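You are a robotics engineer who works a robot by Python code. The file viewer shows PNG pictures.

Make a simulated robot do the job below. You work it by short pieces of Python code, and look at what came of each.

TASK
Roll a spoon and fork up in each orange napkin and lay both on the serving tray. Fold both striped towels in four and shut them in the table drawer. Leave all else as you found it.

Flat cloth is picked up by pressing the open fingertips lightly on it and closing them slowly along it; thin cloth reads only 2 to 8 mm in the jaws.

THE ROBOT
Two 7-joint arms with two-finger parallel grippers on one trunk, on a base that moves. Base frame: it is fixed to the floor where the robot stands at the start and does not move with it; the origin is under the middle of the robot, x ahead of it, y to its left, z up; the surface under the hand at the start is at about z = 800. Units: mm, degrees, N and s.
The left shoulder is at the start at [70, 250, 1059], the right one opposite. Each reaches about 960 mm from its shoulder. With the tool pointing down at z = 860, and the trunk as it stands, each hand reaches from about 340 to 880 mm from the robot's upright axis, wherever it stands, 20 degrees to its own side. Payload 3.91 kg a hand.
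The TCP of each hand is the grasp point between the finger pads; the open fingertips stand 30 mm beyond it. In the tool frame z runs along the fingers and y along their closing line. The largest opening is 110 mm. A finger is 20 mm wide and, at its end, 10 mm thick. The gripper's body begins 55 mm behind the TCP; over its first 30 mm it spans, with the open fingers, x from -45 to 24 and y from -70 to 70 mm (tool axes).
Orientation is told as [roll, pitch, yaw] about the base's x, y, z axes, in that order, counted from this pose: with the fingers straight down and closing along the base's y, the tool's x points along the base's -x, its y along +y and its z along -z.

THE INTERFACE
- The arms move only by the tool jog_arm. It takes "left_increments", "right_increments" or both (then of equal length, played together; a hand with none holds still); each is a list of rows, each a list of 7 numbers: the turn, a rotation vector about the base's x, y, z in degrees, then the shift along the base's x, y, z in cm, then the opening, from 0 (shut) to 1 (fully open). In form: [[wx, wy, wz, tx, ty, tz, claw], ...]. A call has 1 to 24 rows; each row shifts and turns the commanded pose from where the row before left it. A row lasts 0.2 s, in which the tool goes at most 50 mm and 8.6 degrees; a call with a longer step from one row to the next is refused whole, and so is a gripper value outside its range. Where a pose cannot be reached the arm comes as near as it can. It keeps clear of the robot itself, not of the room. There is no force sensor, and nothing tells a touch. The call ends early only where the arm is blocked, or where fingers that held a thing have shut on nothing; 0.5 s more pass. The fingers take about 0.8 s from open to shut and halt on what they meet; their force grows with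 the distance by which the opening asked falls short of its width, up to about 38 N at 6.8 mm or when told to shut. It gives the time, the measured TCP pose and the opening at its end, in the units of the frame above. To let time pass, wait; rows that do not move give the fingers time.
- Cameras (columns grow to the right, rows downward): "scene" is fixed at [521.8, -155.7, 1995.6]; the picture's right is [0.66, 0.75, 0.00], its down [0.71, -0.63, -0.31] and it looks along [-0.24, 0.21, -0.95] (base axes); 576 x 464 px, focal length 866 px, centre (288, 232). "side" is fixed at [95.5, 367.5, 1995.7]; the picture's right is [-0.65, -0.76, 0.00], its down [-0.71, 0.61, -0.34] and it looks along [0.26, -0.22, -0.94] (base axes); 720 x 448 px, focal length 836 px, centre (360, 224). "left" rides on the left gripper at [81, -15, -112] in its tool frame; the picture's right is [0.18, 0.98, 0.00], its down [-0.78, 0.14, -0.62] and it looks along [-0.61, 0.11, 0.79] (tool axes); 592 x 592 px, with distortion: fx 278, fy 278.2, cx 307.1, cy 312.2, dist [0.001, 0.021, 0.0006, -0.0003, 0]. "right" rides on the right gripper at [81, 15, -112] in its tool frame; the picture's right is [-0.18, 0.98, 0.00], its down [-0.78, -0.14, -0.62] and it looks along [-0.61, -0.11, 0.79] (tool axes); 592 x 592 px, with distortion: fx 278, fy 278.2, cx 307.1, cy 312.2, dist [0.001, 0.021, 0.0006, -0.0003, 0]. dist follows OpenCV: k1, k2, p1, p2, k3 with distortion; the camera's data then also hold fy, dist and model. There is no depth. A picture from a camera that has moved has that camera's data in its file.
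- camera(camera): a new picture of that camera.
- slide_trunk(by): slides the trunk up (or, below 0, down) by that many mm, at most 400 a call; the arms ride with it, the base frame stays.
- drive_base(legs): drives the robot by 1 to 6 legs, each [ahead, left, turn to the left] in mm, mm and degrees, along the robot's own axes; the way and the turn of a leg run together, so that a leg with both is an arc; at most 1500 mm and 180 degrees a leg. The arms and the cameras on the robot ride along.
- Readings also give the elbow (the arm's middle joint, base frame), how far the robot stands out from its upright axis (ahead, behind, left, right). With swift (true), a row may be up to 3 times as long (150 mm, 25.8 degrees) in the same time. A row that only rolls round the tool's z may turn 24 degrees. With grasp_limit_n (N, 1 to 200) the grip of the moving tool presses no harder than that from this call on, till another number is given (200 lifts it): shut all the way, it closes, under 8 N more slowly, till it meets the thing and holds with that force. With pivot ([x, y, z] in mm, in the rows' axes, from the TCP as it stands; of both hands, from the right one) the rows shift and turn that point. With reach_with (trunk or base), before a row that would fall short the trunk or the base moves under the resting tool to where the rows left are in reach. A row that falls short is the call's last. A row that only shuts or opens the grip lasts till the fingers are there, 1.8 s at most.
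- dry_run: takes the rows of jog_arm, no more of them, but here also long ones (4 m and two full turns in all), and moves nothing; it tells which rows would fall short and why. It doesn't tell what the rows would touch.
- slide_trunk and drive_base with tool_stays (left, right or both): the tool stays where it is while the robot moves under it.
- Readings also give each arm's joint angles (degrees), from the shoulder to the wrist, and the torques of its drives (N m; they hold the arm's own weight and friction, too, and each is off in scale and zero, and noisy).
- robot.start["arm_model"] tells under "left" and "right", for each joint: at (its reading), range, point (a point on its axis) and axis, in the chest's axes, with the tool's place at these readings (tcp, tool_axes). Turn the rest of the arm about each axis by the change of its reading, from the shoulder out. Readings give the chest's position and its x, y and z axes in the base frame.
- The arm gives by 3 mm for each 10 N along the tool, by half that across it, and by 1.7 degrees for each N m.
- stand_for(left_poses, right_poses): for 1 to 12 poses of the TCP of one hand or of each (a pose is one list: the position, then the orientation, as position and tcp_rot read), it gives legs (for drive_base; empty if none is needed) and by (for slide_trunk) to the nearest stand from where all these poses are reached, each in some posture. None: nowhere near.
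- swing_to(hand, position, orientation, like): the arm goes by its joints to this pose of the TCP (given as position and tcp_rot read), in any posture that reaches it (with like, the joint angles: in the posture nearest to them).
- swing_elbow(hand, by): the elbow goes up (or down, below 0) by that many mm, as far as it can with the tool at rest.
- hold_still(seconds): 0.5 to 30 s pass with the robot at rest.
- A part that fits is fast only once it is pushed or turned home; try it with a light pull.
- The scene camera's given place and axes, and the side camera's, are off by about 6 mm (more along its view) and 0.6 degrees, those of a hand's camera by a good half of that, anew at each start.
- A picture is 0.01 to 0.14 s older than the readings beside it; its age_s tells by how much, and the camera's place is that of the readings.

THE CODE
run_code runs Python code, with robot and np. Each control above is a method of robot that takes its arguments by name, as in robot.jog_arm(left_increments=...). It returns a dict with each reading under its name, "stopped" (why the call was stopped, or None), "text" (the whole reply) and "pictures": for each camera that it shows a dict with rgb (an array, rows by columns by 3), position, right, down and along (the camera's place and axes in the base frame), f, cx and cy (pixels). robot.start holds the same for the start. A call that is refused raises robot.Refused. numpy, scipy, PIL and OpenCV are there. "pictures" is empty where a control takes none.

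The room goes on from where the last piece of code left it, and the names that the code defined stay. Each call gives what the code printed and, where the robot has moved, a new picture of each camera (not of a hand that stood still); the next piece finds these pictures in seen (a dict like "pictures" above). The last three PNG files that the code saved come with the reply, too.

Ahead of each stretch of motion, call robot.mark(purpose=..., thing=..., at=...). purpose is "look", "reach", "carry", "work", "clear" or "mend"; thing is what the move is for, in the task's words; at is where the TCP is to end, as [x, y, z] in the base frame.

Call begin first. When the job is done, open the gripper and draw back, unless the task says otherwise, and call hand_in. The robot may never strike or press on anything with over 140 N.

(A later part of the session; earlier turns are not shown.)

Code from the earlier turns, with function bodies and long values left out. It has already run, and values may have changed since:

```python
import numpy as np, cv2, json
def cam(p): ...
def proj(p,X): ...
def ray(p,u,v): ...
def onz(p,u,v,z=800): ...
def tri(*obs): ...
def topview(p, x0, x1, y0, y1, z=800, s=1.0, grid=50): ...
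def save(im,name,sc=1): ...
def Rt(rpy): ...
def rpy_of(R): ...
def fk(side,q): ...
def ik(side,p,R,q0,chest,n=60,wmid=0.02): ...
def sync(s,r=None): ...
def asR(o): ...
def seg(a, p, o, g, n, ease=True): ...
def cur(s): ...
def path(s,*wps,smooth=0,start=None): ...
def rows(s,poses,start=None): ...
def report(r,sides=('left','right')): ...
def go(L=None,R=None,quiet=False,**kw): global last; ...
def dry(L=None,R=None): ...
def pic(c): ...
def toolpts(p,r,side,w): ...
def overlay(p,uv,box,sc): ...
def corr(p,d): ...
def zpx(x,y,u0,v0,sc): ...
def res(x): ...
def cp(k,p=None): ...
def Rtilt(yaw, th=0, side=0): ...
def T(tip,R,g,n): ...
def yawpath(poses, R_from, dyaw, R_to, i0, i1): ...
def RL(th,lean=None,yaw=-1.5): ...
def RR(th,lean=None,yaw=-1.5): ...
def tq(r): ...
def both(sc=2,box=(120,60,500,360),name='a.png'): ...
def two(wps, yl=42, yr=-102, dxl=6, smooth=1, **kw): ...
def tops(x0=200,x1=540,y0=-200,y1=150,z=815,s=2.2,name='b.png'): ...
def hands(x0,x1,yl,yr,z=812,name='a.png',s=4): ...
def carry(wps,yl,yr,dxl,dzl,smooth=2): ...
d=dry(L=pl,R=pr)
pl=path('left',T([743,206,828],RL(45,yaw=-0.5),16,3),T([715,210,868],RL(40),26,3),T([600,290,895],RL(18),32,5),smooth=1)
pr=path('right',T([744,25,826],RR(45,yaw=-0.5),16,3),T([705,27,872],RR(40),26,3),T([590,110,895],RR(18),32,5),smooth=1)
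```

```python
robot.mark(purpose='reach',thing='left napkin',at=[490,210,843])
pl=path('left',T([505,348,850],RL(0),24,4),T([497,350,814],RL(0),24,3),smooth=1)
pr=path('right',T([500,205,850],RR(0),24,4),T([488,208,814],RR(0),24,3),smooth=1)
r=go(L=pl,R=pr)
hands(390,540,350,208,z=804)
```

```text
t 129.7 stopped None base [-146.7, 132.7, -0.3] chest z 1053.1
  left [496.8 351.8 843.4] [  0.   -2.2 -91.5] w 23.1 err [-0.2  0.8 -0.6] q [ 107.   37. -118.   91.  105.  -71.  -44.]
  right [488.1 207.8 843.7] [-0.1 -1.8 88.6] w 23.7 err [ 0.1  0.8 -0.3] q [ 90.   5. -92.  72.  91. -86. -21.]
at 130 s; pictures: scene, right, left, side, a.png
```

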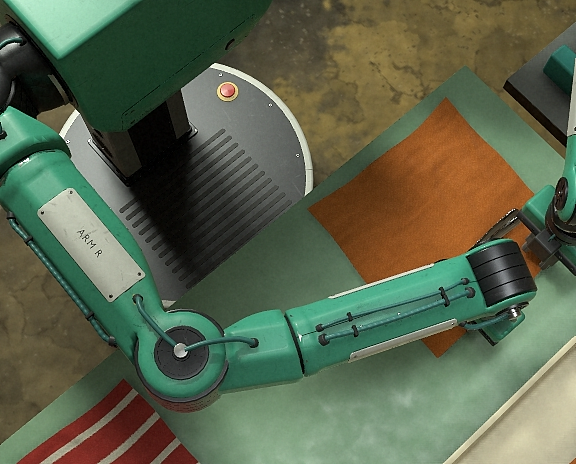

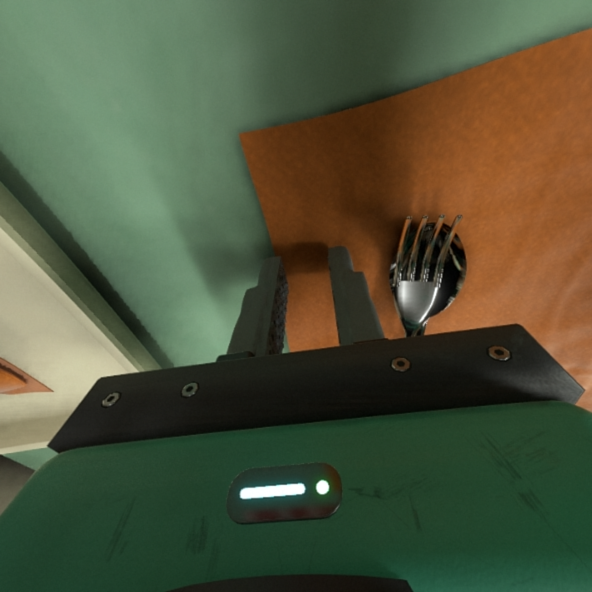

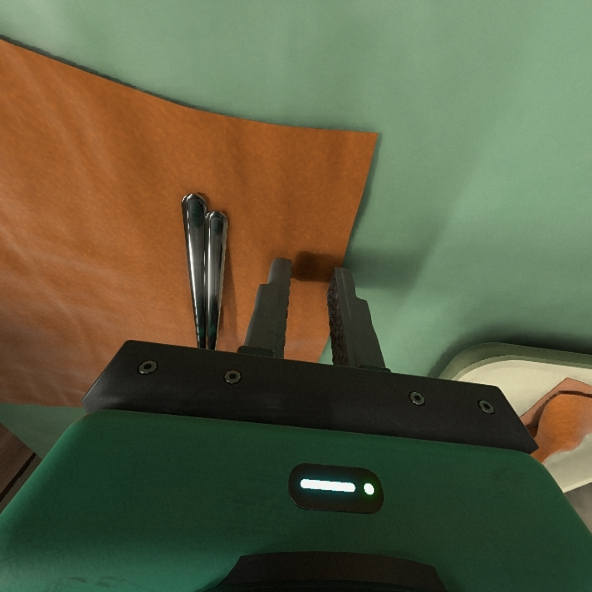

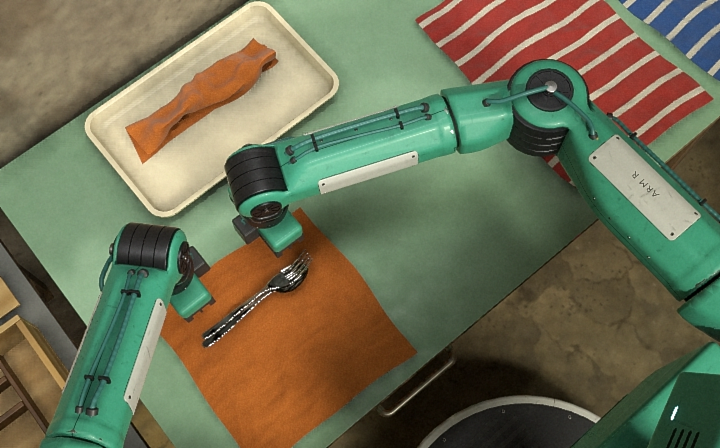

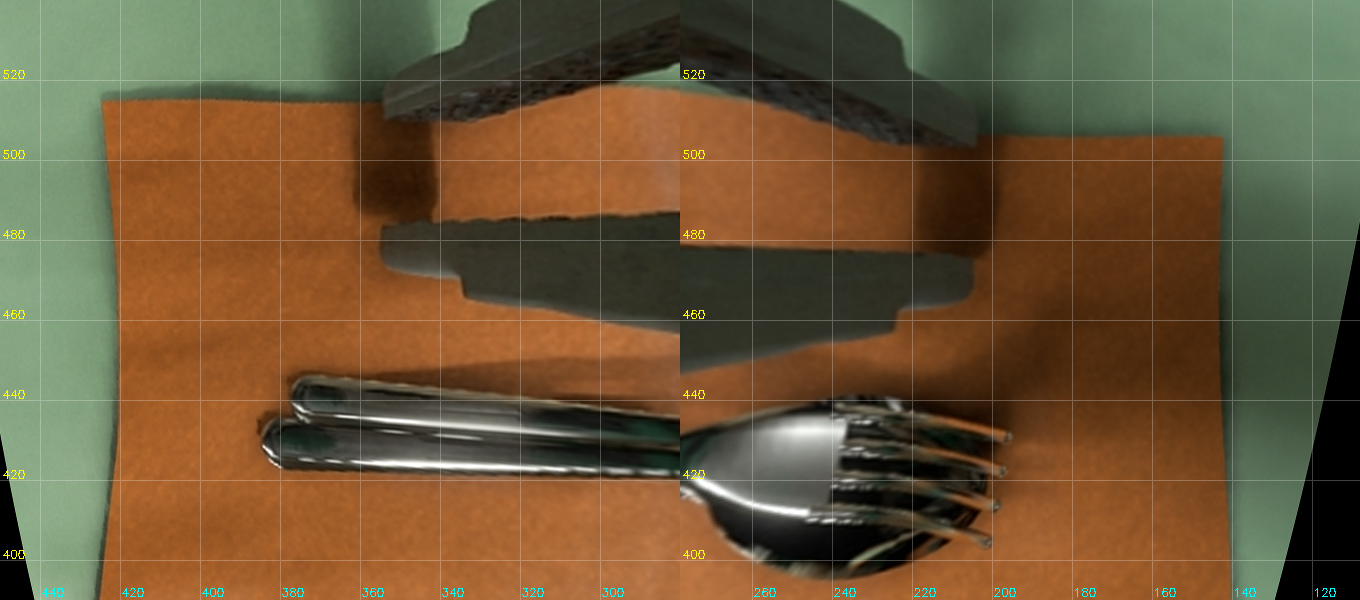

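```python
robot.mark(purpose='reach',thing='left napkin',at=[488,208,831])
r=go(L=path('left',T([496.5,350,800.5],RL(0),24,3)),R=path('right',T([488,208,800.5],RR(0),24,3)),grasp_limit_n=30);tq(r)
r=go(L=path('left',T([486,350,800.8],RL(0),0,6)),R=path('right',T([477.5,208,800.8],RR(0),0,6)));tq(r)
both(3,(150,100,480,360))
```

```text
t 130.5 stopped None base [-146.6, 132.7, -0.3] chest z 1053.3
  left [496.4 350.7 833.1] [  0.2  -2.2 -91.5] w 23.1 err [-0.1 -0.3  2.6] q [ 106.   37. -118.   91.  104.  -70.  -43.]
  right [488.1 207.1 833.9] [-0.3 -1.8 88.6] w 23.7 err [0.1 0.1 3.4] q [ 89.   5. -93.  72.  90. -85. -21.]
   tq [19.98, -3.43, 7.35, -2.21, -0.01, 0.19, -0.04] [18.42, -0.26, 9.98, 0.23, 0.19, -0.18, 0.22]
t 132.0 stopped None base [-146.6, 132.7, -0.3] chest z 1053.0
  left [486.4 350.7 833.1] [  0.2  -1.9 -91.4] w 1.8 err [ 0.4 -0.3  2.3] q [ 107.   38. -118.   93.  104.  -70.  -42.]
  right [478.6 207.8 834.1] [-0.4 -1.8 88.7] w 1.8 err [1.1 0.8 3.3] q [ 89.   5. -93.  74.  90. -85. -20.]
   tq [21.25, -1.62, 7.13, -1.22, 0.09, -0.27, -0.04] [18.23, 1.61, 9.98, -0.1, 0.26, -0.54, 0.23]
at 132 s; pictures: scene, right, left, side, a.png
```

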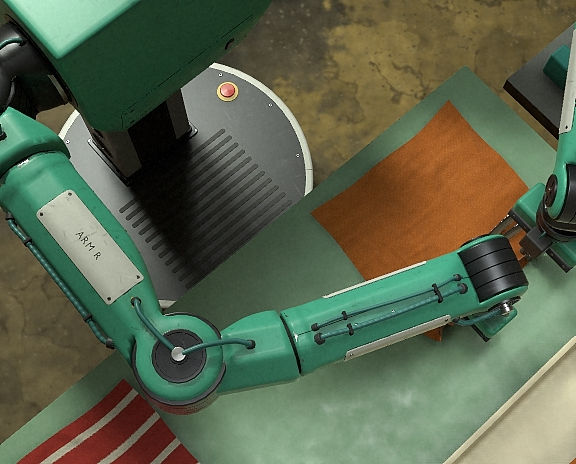

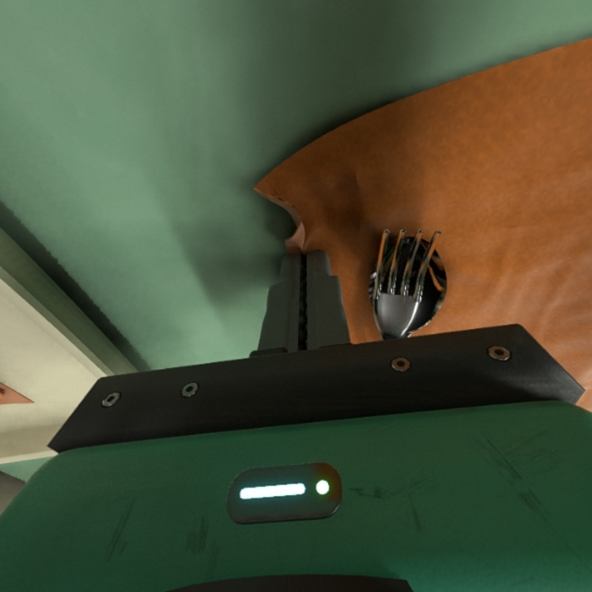

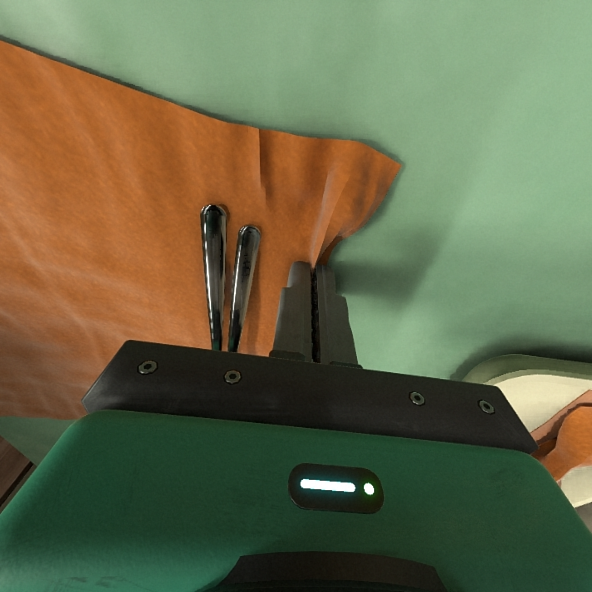

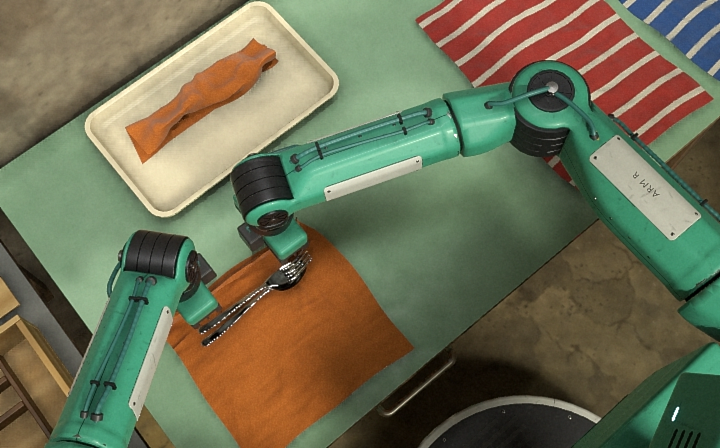

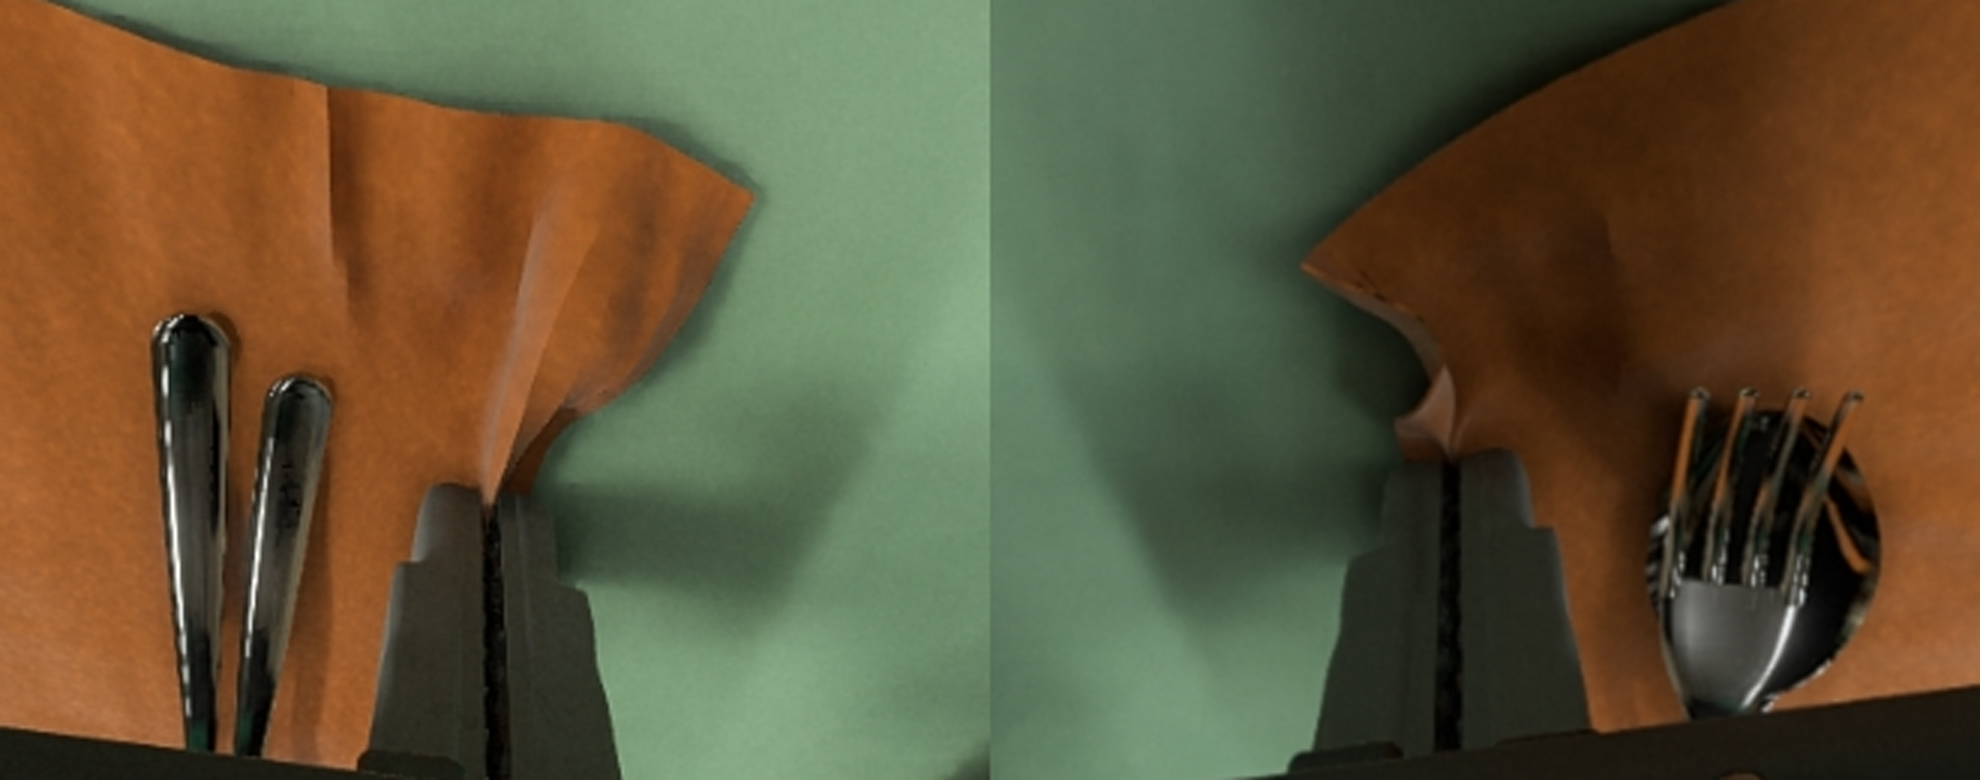

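```python
robot.mark(purpose='work',thing='left napkin',at=[392,208,856])
pl=path('left',T([482,350,824],RL(6),0,2),T([462,350,841],RL(20),0,3),T([437,350,838],RL(34),0,3),T([418,350,826],RL(44),0,3),smooth=1)
pr=path('right',T([474,208,825],RR(6),0,2),T([455,208,843],RR(20),0,3),T([430,208,843],RR(34),0,3),T([410,208,834],RR(44),0,3),smooth=1)
d=dry(L=pl,R=pr)
if 'every row' in d['text']:
    r=go(L=pl,R=pr)
    both(3,(170,80,450,360))
    tops(300,540,110,460,z=815)
```

```text
every row is in reach
t 135.4 stopped None base [-146.7, 132.7, -0.3] chest z 1052.3
  left [397.1 351.5 847.6] [ 43.8  -1.6 -93.1] w 1.8 err [-0.1 -0.1  0. ] q [ 109.   53. -125.  133.   37.  -62.    6.]
  right [389.9 208.  855.4] [-43.7  -1.4  90. ] w 1.8 err [ 0.7  0.5 -0.2] q [  98.    6. -106.  112.   49.  -86.   22.]
at 135 s; pictures: scene, right, left, side, a.png, b.png
```

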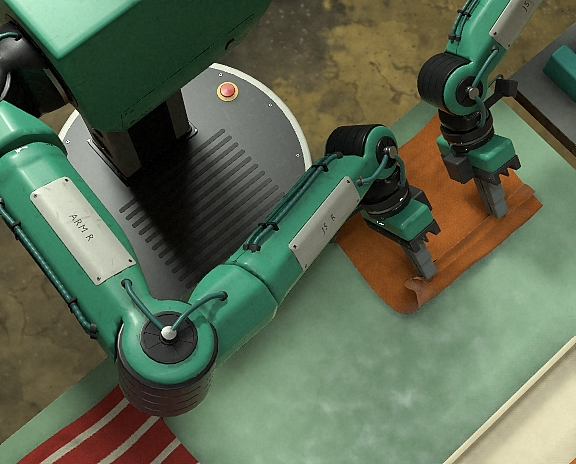

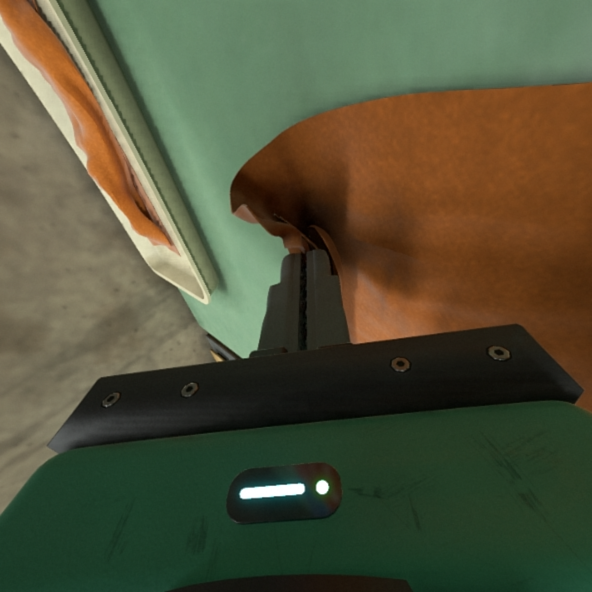

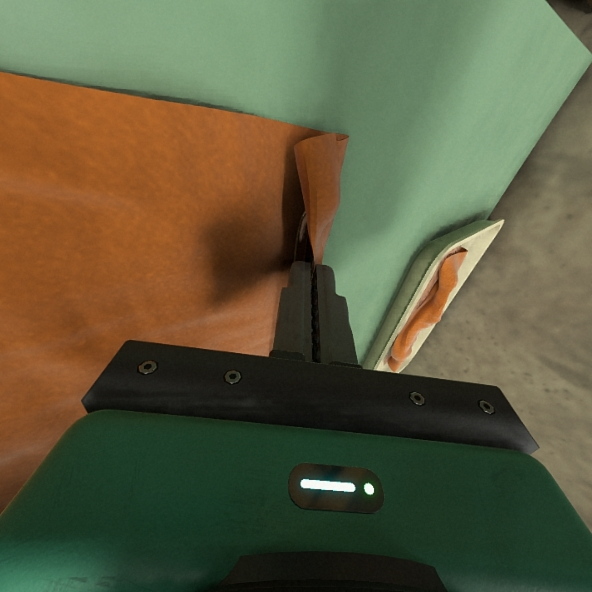

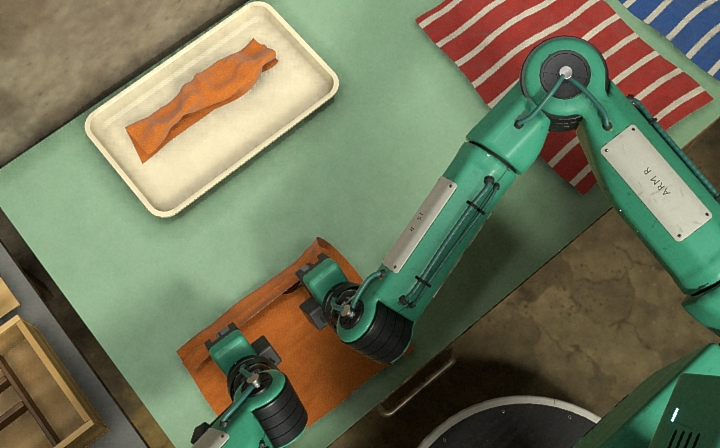

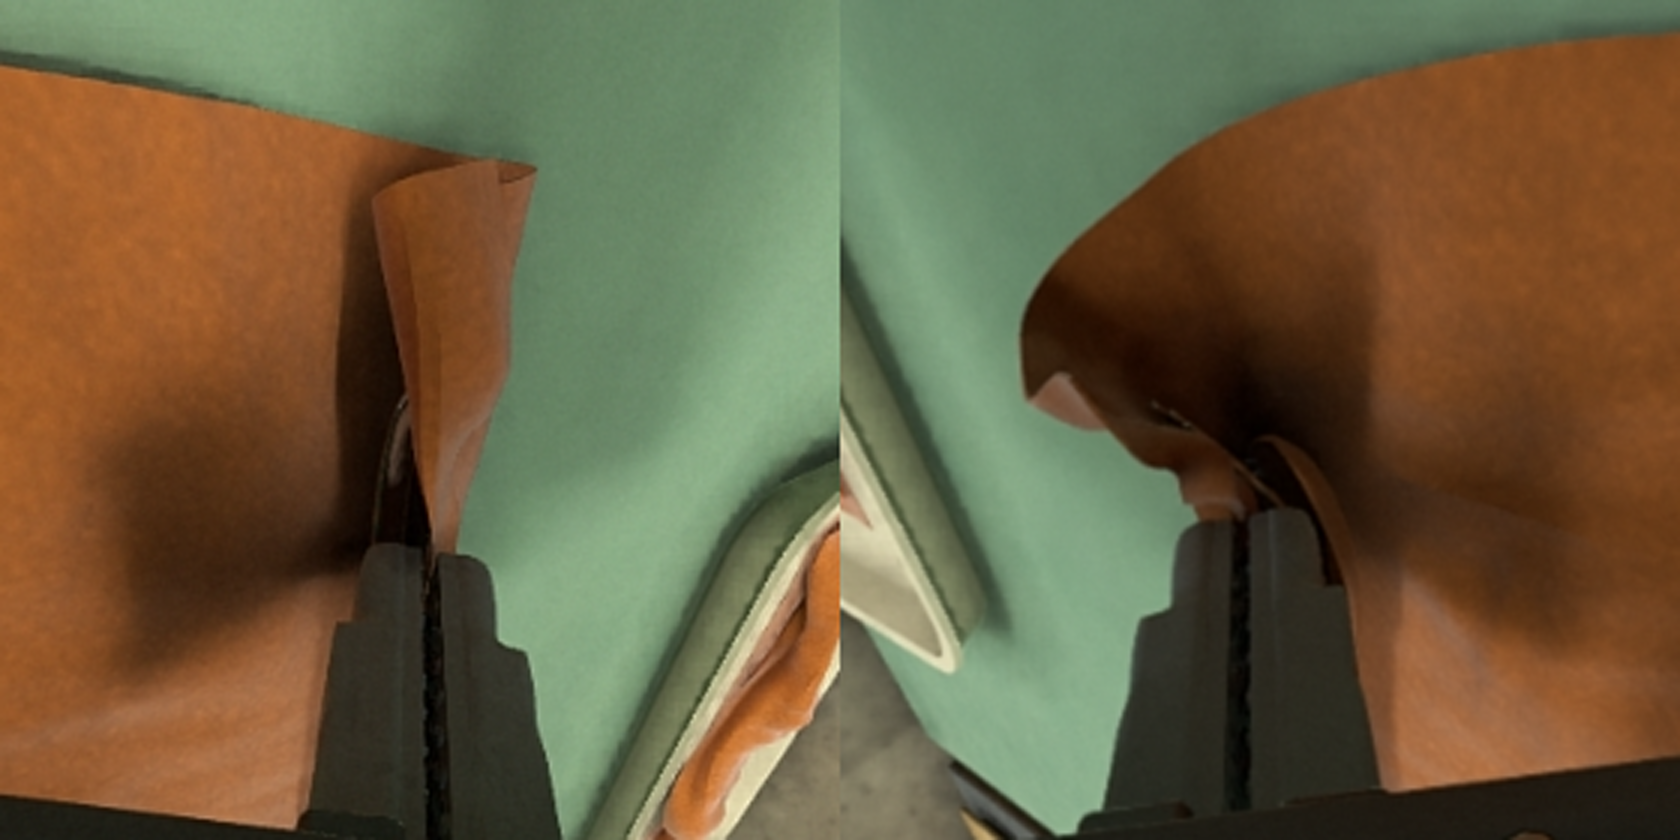

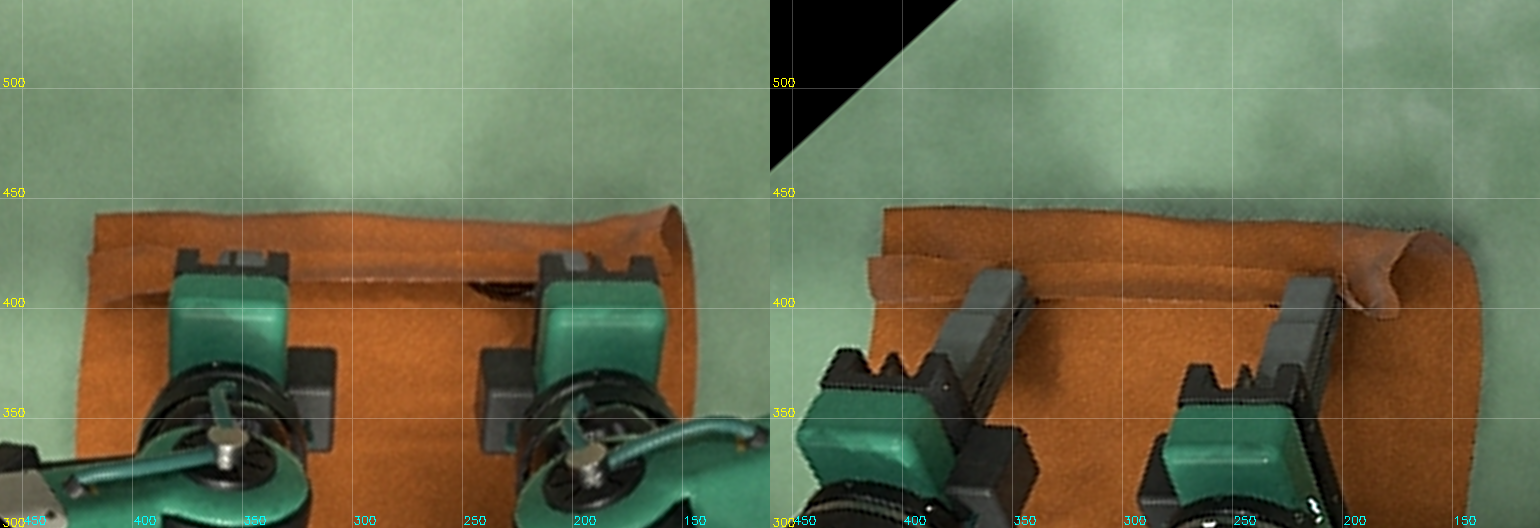

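```python
pl=path('left',T([410,350,819],RL(44),0,2),T([407,350,824],RL(42),14,2),T([385,350,852],RL(30),24,2),T([275,352,850],RL(4),24,5),T([258,353,814],RL(0),24,3),smooth=1)
pr=path('right',T([402,208,828],RR(44),0,2),T([399,208,833],RR(42),14,2),T([378,208,858],RR(30),24,2),T([268,210,850],RR(4),24,5),T([249,212,814],RR(0),24,3),smooth=1)
d=dry(L=pl,R=pr)
if 'every row' in d['text']:
    r=go(L=pl[:4],R=pr[:4],quiet=True)
    robot.mark(purpose='reach',thing='left napkin',at=[249,212,844])
    r=go(L=pl[4:],R=pr[4:])
    hands(205,470,353,212,z=804,s=3.5)
    tops(300,540,110,460,z=815)
```

```text
every row is in reach
t 139.5 stopped None base [-146.6, 132.7, -0.3] chest z 1058.7
  left [258.1 353.7 843.7] [  0.2  -2.2 -91.5] w 24.3 err [ 0.1 -0.3 -0.3] q [ 117.   54. -125.  135.   92.  -68.  -15.]
  right [249.  211.3 843.2] [-0.1 -1.7 88.4] w 23.7 err [ 0.   0.3 -0.8] q [ 89.   8. -93. 113.  87. -86.  17.]
at 139 s; pictures: scene, right, left, side, a.png, b.png
```

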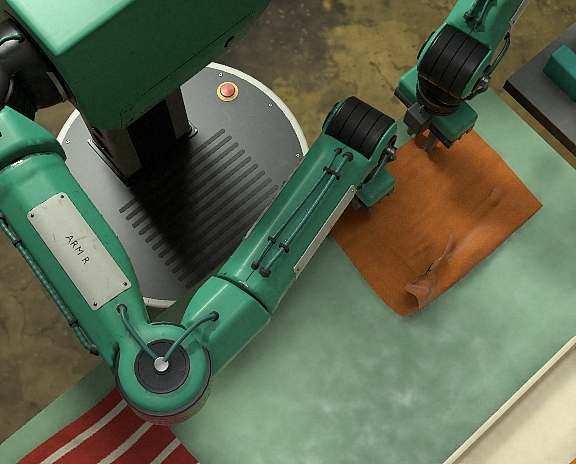

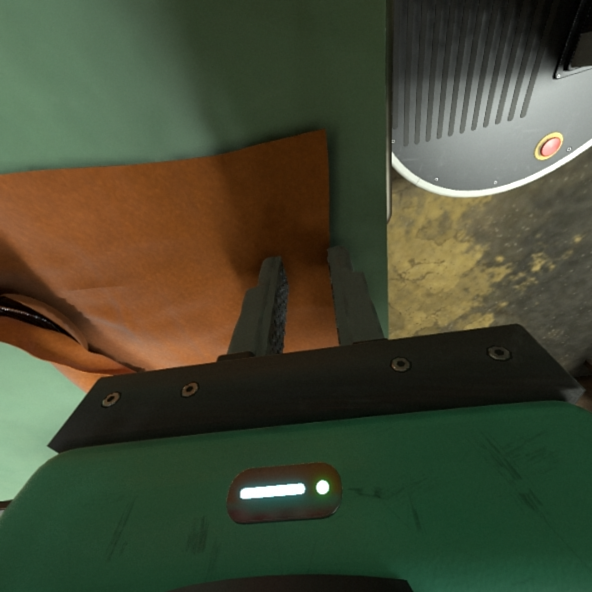

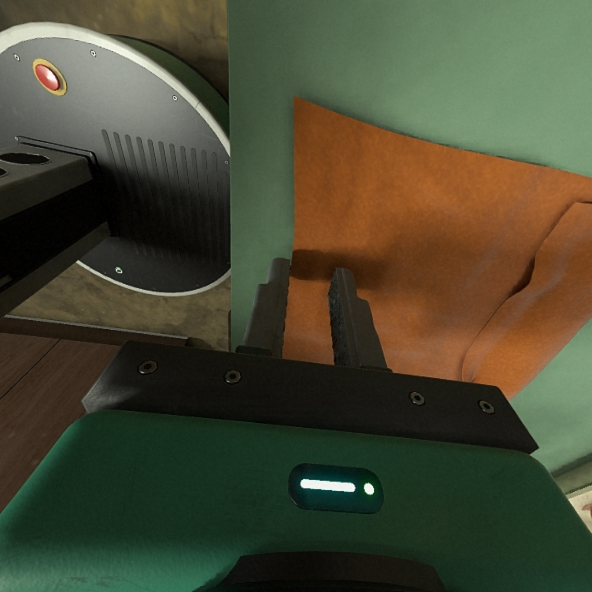

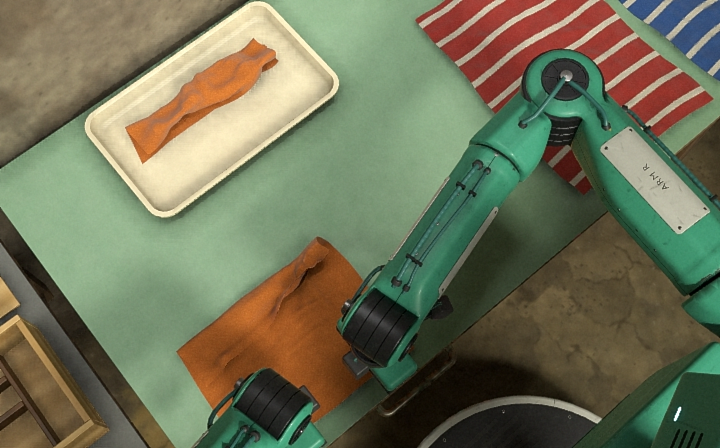

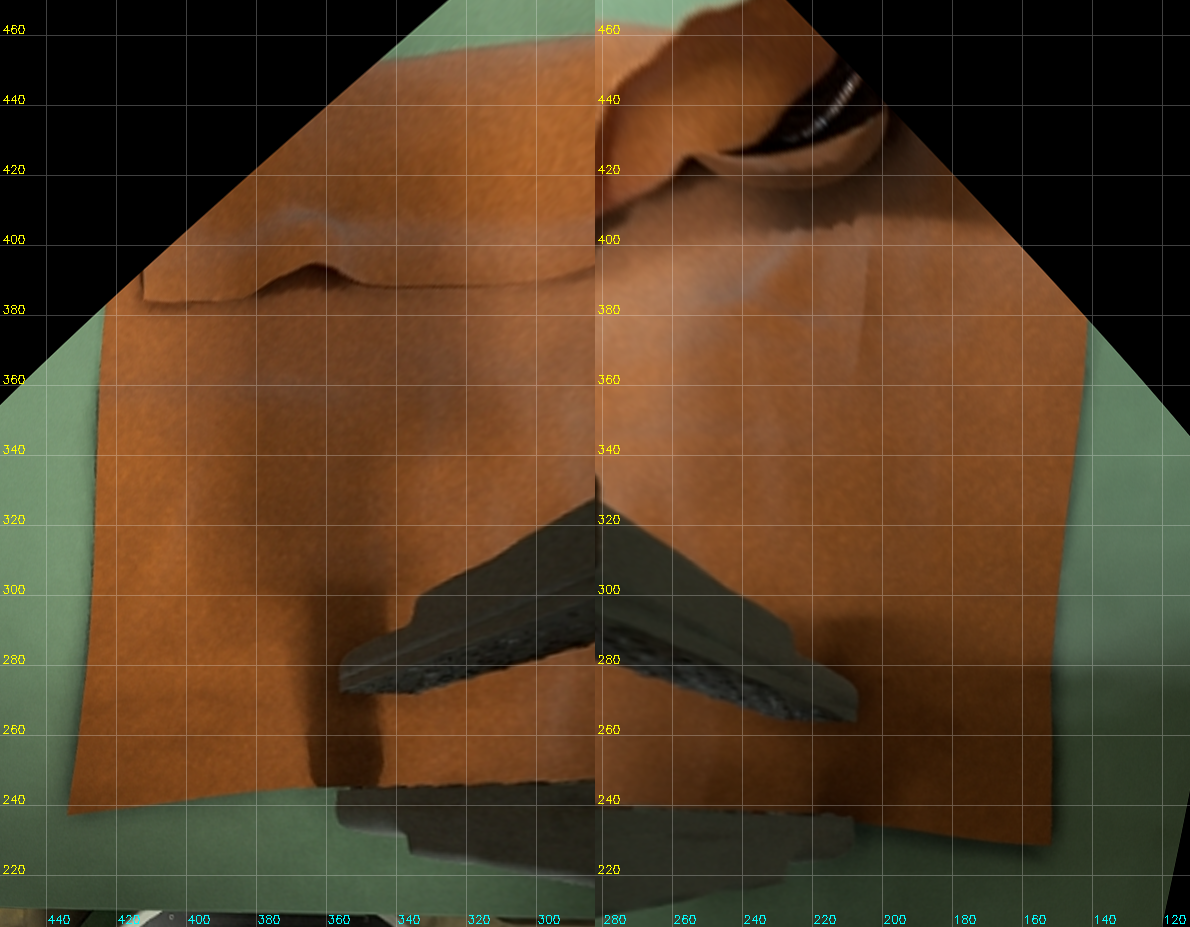

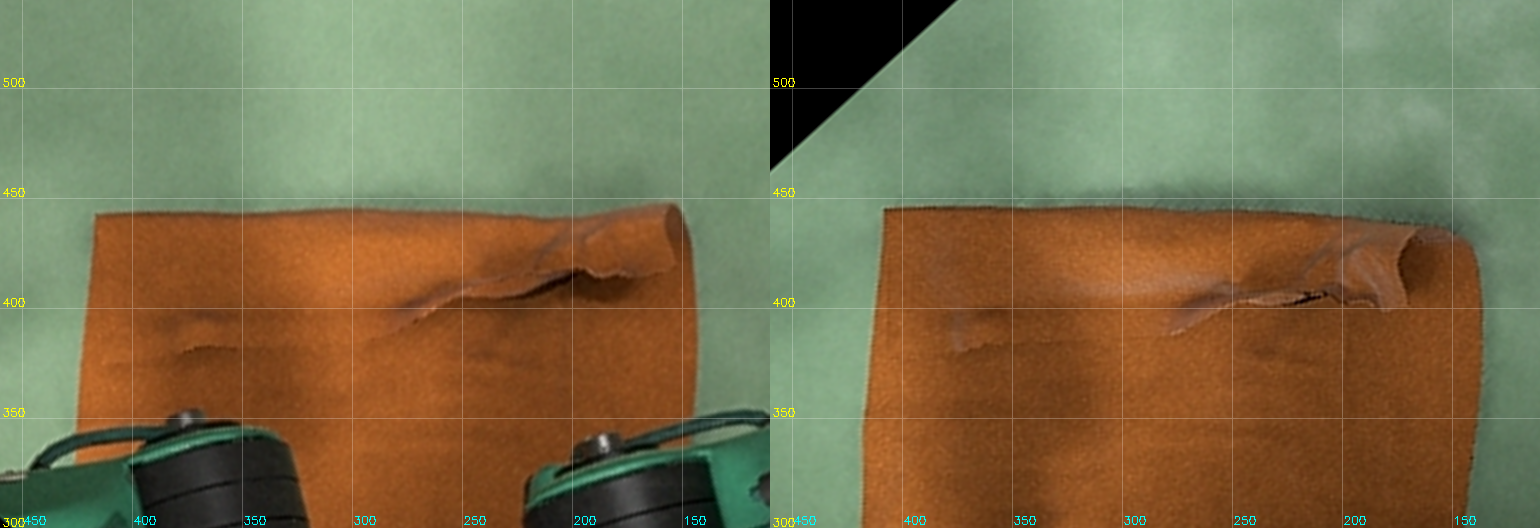

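```python
r=go(L=path('left',T([263.5,353,800.5],RL(0),24,3)),R=path('right',T([253.5,212,800.5],RR(0),24,3)));tq(r)
r=go(L=path('left',T([273.5,353,800.5],RL(0),0,6)),R=path('right',T([263.5,212,800.5],RR(0),0,6)));tq(r)
if min(r['left_gripper_width'],r['right_gripper_width'])>1.0:
    robot.mark(purpose='work',thing='left napkin',at=[530,208,850])
    W=[(290,872,0,3),(340,921,-2,3),(402,938,-6,2),(464,922,-11,2),(508,878,-16,3),(526,826,-18,3)]
    pl=path('left',*[T([x+9-2*i/5,353-4*i/5,z],RL(th),0,n) for i,(x,z,th,n) in enumerate(W)],smooth=2)
    pr=path('right',*[T([x,212-4*i/5,z],RR(th),0,n) for i,(x,z,th,n) in enumerate(W)],smooth=2)
    r=go(L=pl,R=pr)
    both(2.5,(150,20,540,360))
    tops(340,580,110,460,z=815)
```

```text
t 140.5 stopped None base [-146.7, 132.7, -0.3] chest z 1058.9
  left [262.9 354.4 832.1] [  0.3  -2.1 -91.5] w 24.3 err [-0.6  0.4  1.6] q [ 115.   53. -125.  134.   90.  -67.  -15.]
  right [252.5 211.  833.1] [-0.1 -1.8 88.4] w 23.7 err [-1.   0.   2.6] q [ 88.   8. -94. 113.  86. -85.  16.]
   tq [13.85, -5.15, 5.79, -0.31, -0.15, -0.05, -0.06] [15.33, 2.76, 10.03, -0.36, -0.27, -0.51, 0.04]
t 141.9 stopped None base [-146.7, 132.7, -0.3] chest z 1058.0
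  left [272.7 353.6 832.2] [  0.2  -2.2 -91.4] w 1.5 err [-0.8 -0.4  1.7] q [ 116.   52. -126.  132.   92.  -66.  -16.]
  right [262.5 211.4 833.5] [ 0.1 -2.  88.5] w 1.5 err [-1.   0.4  3. ] q [ 88.   9. -94. 111.  86. -85.  14.]
   tq [13.82, -5.16, 5.98, -1.58, -0.46, -0.29, -0.12] [16.12, 2.88, 9.37, -0.32, -0.39, -1.07, 0.12]
t 145.7 stopped None base [-146.7, 132.7, -0.3] chest z 1057.8
  left [542.3 349.3 854.5] [-17.9  -2.  -91. ] w 1.5 err [ 0.  -0.5 -0. ] q [ 102.   26. -117.   64.  121.  -89.  -59.]
  right [535.2 207.  854.3] [17.9 -1.8 87.9] w 1.5 err [-0.   0.3 -0.2] q [  87.   -7.  -87.   40.  100. -100.  -41.]
at 146 s; pictures: scene, right, left, side, a.png, b.png
```

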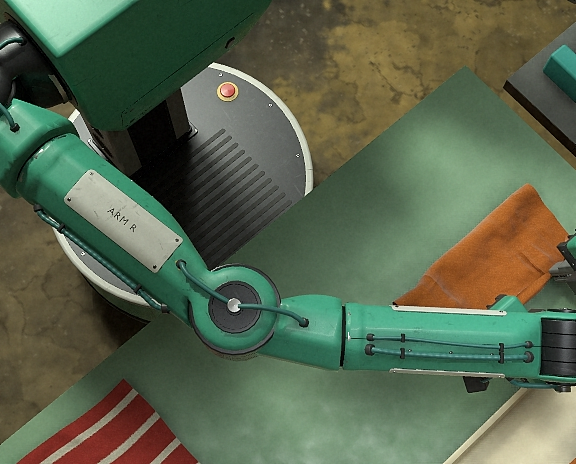

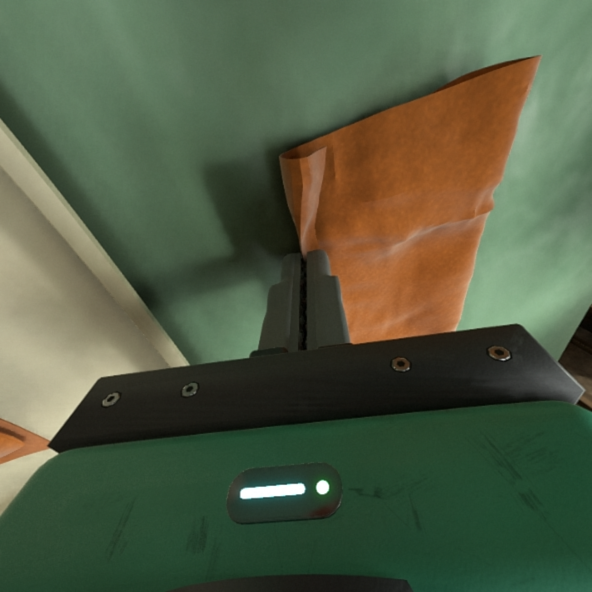

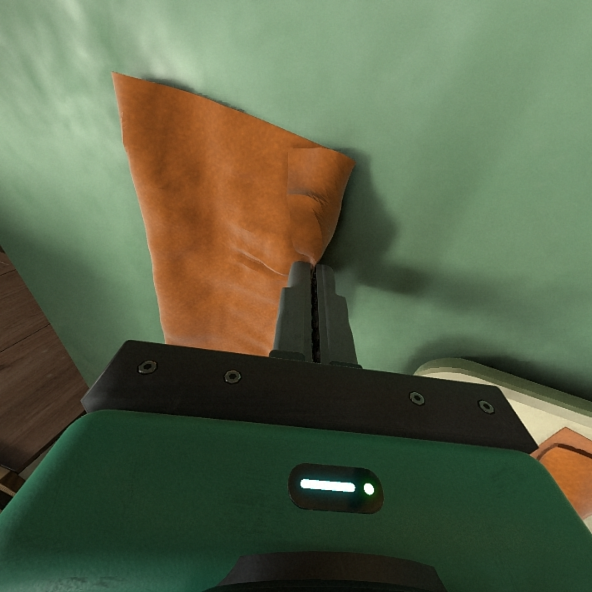

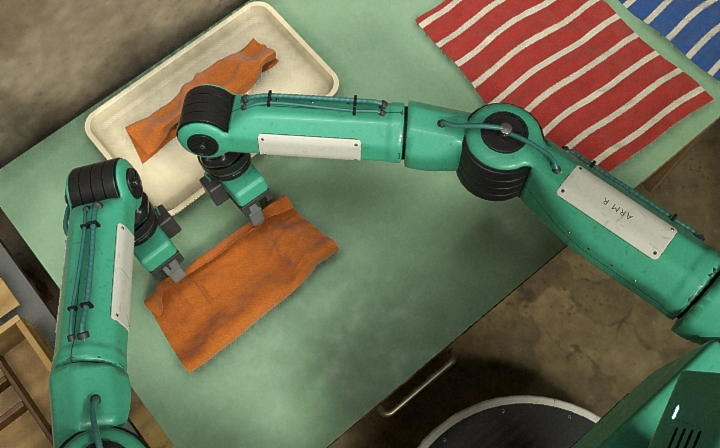

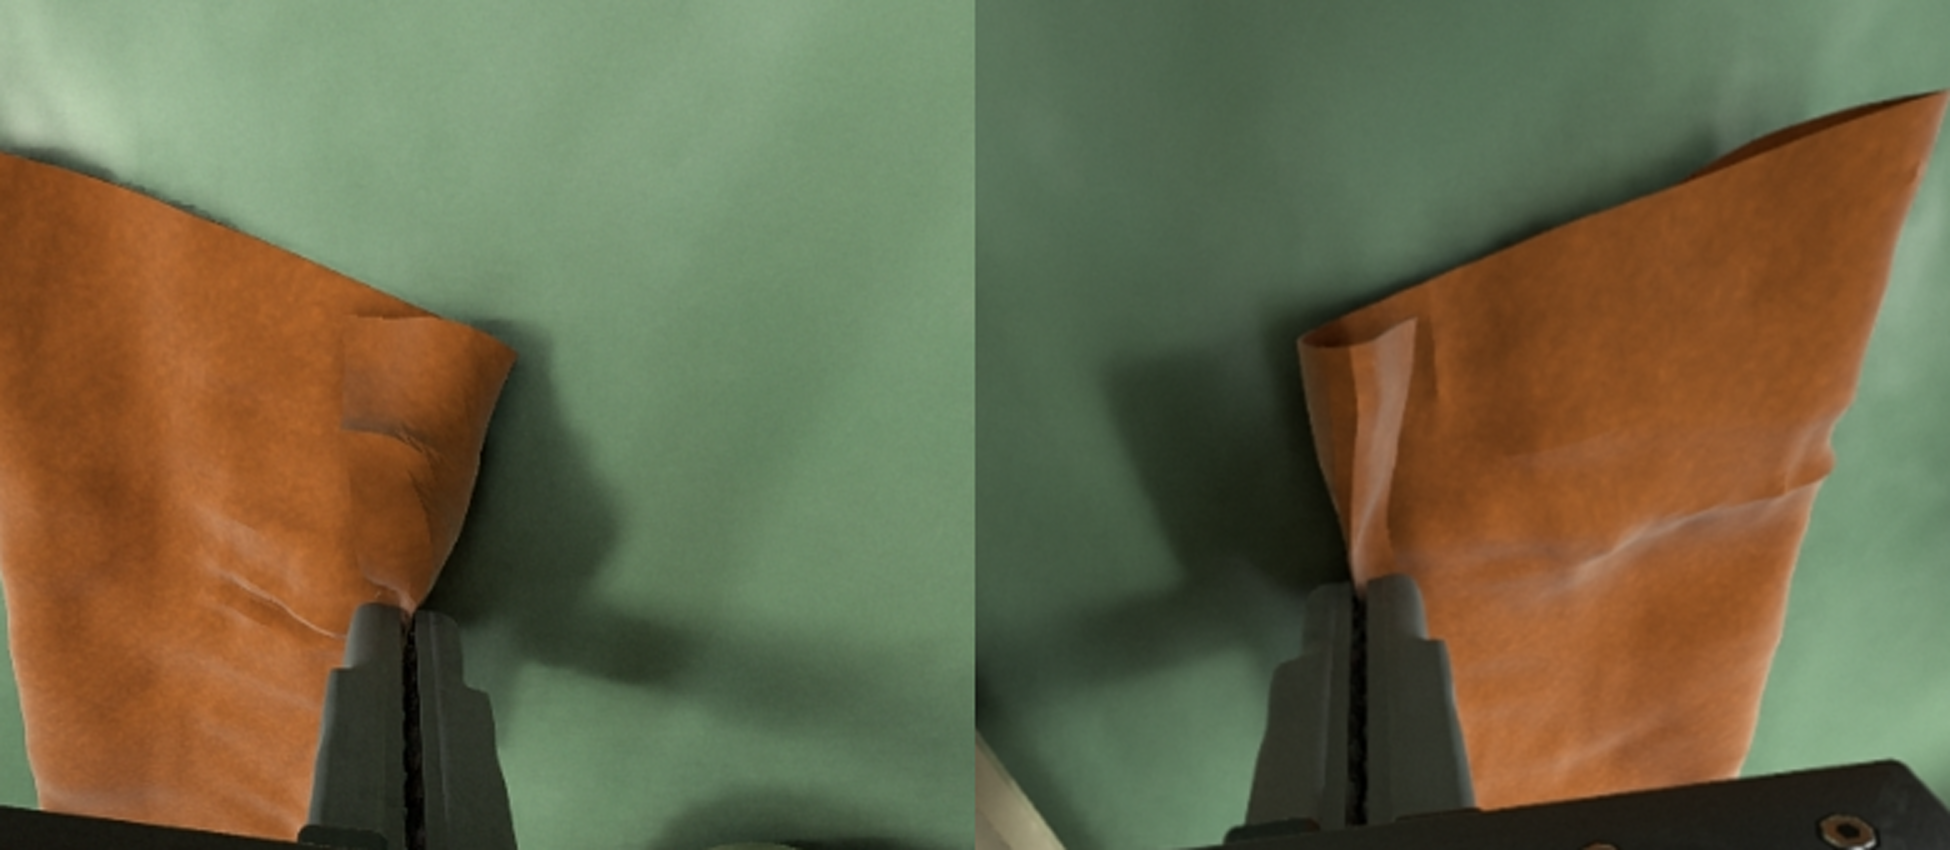

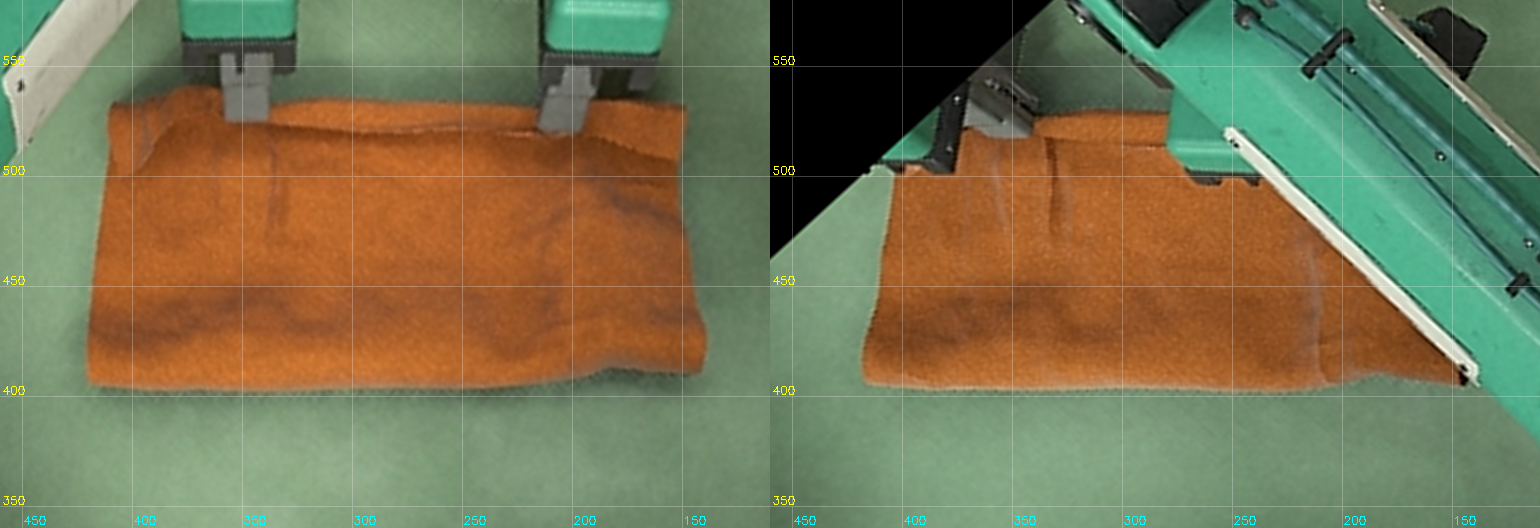

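```python
pl=path('left',T([539,349,811],RL(-12),0,2),T([542,349,813],RL(-10),16,2),T([530,356,858],RL(-5),34,3),T([434,399,858],RL(0),58,4),smooth=1)
pr=path('right',T([532,208,811],RR(-12),0,2),T([535,208,813],RR(-10),16,2),T([523,202,858],RR(-5),34,3),T([429,162,858],RR(0),58,4),smooth=1)
r=go(L=pl[:4],R=pr[:4],quiet=True)
robot.mark(purpose='reach',thing='left napkin roll',at=[429,162,888])
r=go(L=pl[4:],R=pr[4:])
hands(370,570,399,162,z=812)
both(3,(150,80,450,360),'b.png')
```

```text
t 150.2 stopped None base [-146.7, 132.7, -0.3] chest z 1058.2
  left [434.  400.  888.2] [  0.1  -2.2 -91.5] w 57.6 err [-0.  -0.   0.2] q [ 116.   48. -122.  104.  106.  -73.  -42.]
  right [428.6 161.3 888.5] [-0.1 -1.8 88.3] w 58.2 err [-0.4  0.3  0.5] q [ 93.  14. -90.  90.  93. -88. -12.]
at 150 s; pictures: scene, right, left, side, a.png, b.png
```

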